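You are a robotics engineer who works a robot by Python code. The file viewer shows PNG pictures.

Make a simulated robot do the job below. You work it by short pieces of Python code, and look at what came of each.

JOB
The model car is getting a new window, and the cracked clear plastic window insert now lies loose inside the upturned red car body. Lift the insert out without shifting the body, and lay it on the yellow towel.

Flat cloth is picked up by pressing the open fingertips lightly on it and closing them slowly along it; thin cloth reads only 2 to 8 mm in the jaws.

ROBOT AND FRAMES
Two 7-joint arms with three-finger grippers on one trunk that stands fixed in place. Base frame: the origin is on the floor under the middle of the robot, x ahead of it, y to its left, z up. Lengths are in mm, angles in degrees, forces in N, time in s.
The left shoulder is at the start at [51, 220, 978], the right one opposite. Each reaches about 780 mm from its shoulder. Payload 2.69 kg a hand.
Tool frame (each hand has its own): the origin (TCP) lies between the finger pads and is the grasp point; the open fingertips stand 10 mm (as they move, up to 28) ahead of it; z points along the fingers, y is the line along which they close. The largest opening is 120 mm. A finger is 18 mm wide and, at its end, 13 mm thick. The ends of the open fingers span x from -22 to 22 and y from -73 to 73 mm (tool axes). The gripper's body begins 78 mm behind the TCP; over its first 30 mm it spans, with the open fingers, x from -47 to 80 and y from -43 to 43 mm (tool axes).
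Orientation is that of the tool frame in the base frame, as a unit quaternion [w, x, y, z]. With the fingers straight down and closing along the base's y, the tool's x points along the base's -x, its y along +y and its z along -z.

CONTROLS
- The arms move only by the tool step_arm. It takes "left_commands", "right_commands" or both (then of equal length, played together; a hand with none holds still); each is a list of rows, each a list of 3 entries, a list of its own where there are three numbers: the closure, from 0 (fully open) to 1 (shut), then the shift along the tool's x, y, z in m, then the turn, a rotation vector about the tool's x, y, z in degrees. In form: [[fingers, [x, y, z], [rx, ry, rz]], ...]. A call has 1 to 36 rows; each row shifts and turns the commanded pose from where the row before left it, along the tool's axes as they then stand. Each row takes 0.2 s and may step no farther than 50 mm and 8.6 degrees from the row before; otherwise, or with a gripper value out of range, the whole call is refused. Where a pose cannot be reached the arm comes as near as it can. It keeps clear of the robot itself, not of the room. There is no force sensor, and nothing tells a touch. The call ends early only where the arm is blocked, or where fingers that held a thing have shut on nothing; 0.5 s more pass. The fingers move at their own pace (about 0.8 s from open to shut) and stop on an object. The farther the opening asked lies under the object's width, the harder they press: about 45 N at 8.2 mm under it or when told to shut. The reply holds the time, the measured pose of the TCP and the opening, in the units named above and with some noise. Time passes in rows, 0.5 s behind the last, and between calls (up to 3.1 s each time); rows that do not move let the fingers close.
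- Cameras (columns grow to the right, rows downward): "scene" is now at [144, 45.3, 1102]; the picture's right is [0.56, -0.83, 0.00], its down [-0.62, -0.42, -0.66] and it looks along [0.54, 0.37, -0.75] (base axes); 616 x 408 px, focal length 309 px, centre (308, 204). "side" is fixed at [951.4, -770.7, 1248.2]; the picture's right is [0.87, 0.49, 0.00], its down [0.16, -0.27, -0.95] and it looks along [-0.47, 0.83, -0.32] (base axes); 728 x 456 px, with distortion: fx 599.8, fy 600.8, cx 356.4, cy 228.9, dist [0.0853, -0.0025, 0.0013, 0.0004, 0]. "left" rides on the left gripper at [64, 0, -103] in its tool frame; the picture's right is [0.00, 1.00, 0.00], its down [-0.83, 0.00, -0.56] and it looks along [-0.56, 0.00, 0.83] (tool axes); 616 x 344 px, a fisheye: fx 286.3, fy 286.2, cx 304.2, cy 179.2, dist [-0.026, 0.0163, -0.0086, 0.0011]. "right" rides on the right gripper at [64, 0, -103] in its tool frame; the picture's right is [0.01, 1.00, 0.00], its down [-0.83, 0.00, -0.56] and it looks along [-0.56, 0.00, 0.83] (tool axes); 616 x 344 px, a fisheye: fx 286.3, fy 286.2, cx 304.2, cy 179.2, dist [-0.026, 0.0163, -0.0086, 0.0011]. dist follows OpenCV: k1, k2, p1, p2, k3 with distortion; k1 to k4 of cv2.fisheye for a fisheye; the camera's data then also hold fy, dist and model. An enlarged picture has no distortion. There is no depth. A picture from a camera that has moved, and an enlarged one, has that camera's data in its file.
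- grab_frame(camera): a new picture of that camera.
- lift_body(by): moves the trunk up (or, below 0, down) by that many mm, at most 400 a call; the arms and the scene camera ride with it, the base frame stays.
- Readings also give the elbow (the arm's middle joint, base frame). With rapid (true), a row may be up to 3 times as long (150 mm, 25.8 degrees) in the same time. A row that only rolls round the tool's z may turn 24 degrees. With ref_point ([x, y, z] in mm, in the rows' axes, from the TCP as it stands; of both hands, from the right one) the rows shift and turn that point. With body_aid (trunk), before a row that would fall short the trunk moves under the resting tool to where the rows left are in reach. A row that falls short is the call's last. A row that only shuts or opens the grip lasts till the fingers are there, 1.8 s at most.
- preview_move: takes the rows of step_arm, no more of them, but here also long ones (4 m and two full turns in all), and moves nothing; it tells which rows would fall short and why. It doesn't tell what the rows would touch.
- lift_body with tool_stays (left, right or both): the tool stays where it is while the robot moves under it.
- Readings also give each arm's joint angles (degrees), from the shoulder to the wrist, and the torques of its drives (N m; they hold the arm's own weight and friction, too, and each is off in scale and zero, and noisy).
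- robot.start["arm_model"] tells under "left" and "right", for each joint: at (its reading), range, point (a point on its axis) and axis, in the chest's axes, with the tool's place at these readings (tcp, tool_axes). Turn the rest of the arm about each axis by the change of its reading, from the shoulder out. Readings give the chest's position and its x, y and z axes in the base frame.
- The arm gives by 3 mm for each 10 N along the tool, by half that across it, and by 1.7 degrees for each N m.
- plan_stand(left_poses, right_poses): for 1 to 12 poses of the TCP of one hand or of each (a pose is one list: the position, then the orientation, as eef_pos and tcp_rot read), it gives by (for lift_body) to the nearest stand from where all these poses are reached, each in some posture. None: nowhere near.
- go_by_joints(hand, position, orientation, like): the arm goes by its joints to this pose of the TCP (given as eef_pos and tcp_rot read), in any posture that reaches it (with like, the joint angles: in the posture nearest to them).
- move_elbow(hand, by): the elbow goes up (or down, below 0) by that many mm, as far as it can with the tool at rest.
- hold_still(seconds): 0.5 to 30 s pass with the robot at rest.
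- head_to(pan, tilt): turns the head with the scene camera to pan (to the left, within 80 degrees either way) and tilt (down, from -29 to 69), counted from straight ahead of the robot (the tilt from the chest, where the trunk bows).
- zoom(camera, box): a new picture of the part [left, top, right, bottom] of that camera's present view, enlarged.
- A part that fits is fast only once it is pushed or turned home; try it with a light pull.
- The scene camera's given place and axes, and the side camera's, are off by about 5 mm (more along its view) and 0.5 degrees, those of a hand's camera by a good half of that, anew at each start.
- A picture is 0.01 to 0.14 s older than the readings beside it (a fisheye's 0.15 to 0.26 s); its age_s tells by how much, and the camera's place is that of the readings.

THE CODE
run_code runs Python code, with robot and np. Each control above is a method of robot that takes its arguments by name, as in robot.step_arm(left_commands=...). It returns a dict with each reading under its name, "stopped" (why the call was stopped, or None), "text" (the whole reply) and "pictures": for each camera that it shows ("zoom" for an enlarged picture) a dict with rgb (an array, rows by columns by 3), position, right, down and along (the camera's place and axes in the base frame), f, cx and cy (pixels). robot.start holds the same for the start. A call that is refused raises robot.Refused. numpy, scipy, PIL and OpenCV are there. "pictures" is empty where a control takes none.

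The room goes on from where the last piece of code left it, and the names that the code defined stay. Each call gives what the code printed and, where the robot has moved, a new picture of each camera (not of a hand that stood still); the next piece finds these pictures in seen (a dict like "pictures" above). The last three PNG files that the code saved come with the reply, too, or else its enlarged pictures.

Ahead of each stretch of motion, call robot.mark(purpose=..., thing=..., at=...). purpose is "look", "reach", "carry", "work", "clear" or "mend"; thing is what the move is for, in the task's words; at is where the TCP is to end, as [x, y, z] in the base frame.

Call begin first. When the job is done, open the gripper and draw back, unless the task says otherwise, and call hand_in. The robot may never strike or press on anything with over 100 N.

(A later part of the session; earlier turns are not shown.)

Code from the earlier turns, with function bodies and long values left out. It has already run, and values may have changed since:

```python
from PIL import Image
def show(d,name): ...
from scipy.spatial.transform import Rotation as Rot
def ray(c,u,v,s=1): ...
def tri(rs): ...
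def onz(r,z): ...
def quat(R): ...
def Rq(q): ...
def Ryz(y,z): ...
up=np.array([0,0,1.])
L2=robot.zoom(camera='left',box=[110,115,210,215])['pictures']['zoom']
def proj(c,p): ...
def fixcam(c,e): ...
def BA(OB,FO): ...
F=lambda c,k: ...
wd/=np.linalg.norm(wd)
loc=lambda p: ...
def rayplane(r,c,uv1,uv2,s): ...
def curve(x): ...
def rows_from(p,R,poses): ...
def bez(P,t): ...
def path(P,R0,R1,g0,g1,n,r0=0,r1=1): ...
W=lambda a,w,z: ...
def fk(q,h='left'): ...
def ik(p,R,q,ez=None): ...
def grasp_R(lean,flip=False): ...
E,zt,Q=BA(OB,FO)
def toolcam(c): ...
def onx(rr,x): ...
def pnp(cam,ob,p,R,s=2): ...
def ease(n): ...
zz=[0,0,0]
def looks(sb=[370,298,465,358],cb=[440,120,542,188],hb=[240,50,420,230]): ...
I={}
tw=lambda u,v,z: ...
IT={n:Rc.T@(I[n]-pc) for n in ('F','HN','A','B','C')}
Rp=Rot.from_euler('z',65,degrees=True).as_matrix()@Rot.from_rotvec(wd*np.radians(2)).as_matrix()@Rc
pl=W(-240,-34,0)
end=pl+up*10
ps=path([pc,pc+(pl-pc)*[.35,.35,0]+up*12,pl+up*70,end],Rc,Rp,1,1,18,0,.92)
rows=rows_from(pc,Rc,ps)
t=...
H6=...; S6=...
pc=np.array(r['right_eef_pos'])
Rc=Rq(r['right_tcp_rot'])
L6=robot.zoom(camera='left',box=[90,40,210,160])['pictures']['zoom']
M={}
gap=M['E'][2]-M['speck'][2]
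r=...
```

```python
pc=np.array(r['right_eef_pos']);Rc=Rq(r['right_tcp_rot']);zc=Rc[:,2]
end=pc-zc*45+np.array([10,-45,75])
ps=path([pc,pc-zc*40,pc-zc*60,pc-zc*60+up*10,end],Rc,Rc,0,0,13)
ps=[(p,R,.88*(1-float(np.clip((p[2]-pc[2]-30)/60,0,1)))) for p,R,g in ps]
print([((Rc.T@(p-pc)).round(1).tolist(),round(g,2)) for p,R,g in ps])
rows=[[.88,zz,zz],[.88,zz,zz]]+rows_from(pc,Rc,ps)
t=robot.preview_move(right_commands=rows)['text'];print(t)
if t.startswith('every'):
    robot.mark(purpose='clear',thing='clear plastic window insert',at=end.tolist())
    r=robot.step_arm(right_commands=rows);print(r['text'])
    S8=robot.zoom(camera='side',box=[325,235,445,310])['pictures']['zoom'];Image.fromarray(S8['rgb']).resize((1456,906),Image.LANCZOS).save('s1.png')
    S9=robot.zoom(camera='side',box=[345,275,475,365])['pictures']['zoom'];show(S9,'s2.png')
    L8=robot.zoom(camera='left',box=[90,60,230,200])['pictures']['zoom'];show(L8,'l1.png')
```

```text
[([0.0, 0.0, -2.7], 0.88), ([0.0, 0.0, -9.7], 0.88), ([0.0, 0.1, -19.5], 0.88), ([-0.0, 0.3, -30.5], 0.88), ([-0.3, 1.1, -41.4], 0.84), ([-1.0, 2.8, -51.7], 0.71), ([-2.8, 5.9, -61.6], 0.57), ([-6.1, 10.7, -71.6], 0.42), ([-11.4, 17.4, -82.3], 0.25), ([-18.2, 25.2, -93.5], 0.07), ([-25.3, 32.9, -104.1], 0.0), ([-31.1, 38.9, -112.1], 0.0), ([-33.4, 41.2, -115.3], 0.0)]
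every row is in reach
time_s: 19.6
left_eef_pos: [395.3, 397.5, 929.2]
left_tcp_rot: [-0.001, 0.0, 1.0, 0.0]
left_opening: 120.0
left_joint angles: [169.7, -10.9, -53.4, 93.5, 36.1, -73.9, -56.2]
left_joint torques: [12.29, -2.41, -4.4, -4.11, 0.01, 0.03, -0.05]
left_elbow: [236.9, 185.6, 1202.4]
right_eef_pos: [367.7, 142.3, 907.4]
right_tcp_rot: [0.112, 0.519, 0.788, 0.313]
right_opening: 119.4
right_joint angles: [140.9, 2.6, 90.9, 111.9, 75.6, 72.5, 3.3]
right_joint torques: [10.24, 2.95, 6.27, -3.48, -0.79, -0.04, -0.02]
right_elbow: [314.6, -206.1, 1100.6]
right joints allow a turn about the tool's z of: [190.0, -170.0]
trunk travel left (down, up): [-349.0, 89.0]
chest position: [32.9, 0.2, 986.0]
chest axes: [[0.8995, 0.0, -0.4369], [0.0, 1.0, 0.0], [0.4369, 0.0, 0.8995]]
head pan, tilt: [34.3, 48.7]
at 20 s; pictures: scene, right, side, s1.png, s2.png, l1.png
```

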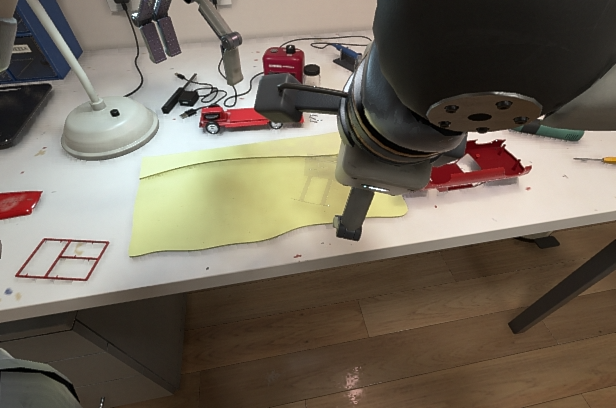

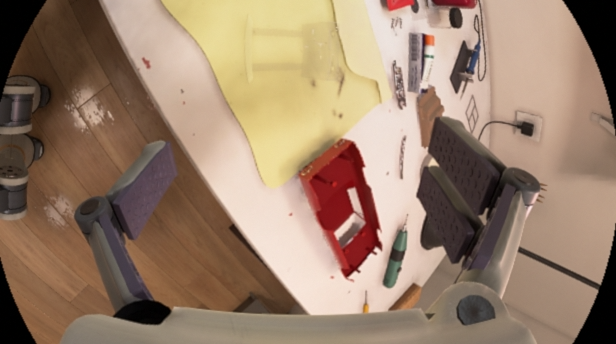

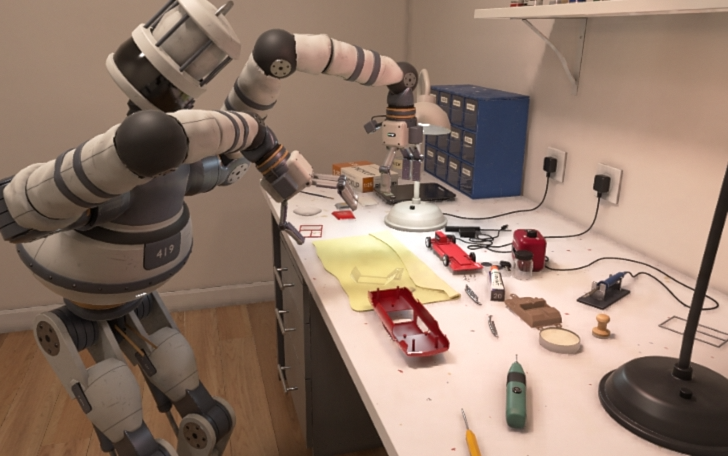

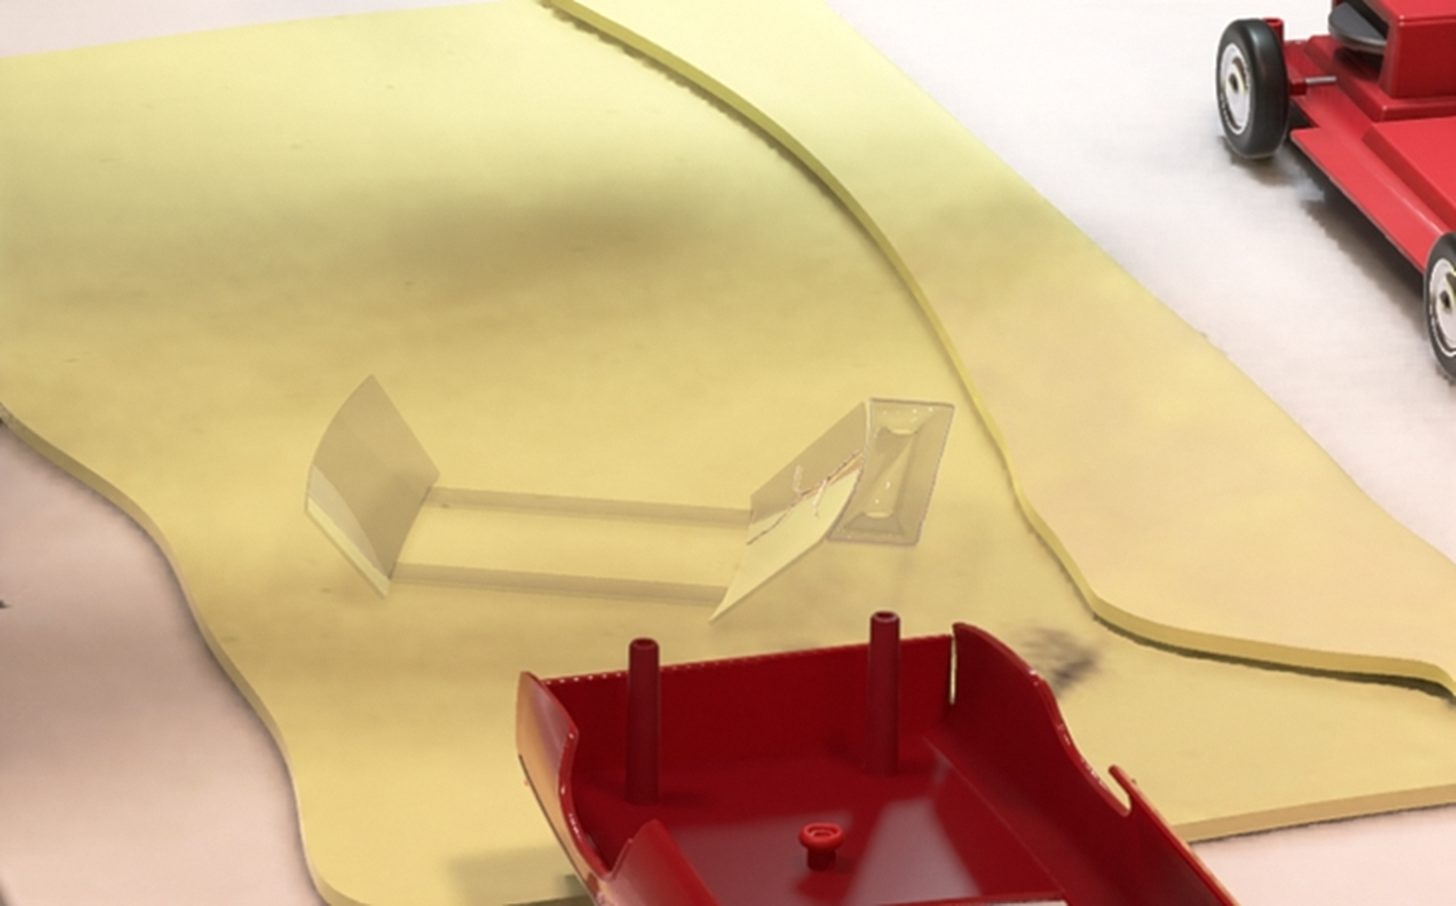

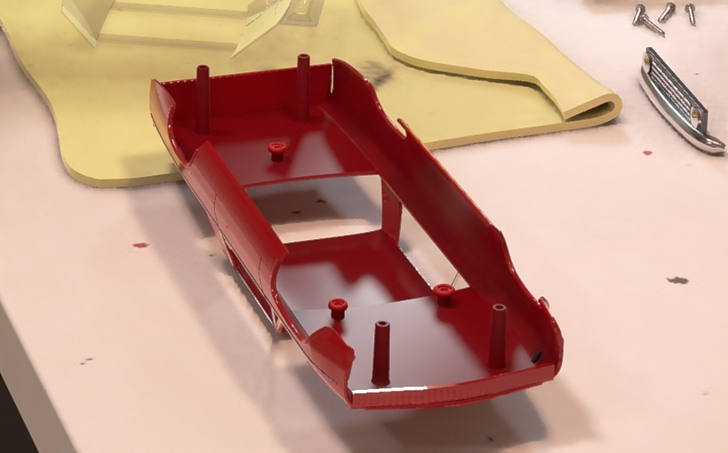

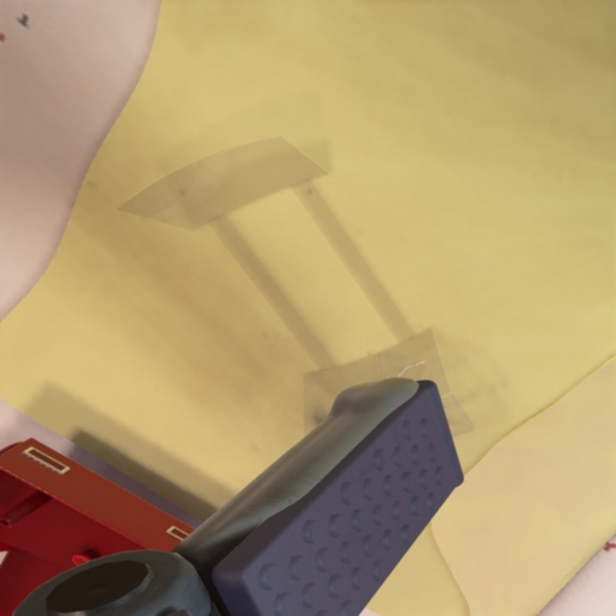

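Request:
hand_in()

```text
Handed in.
```

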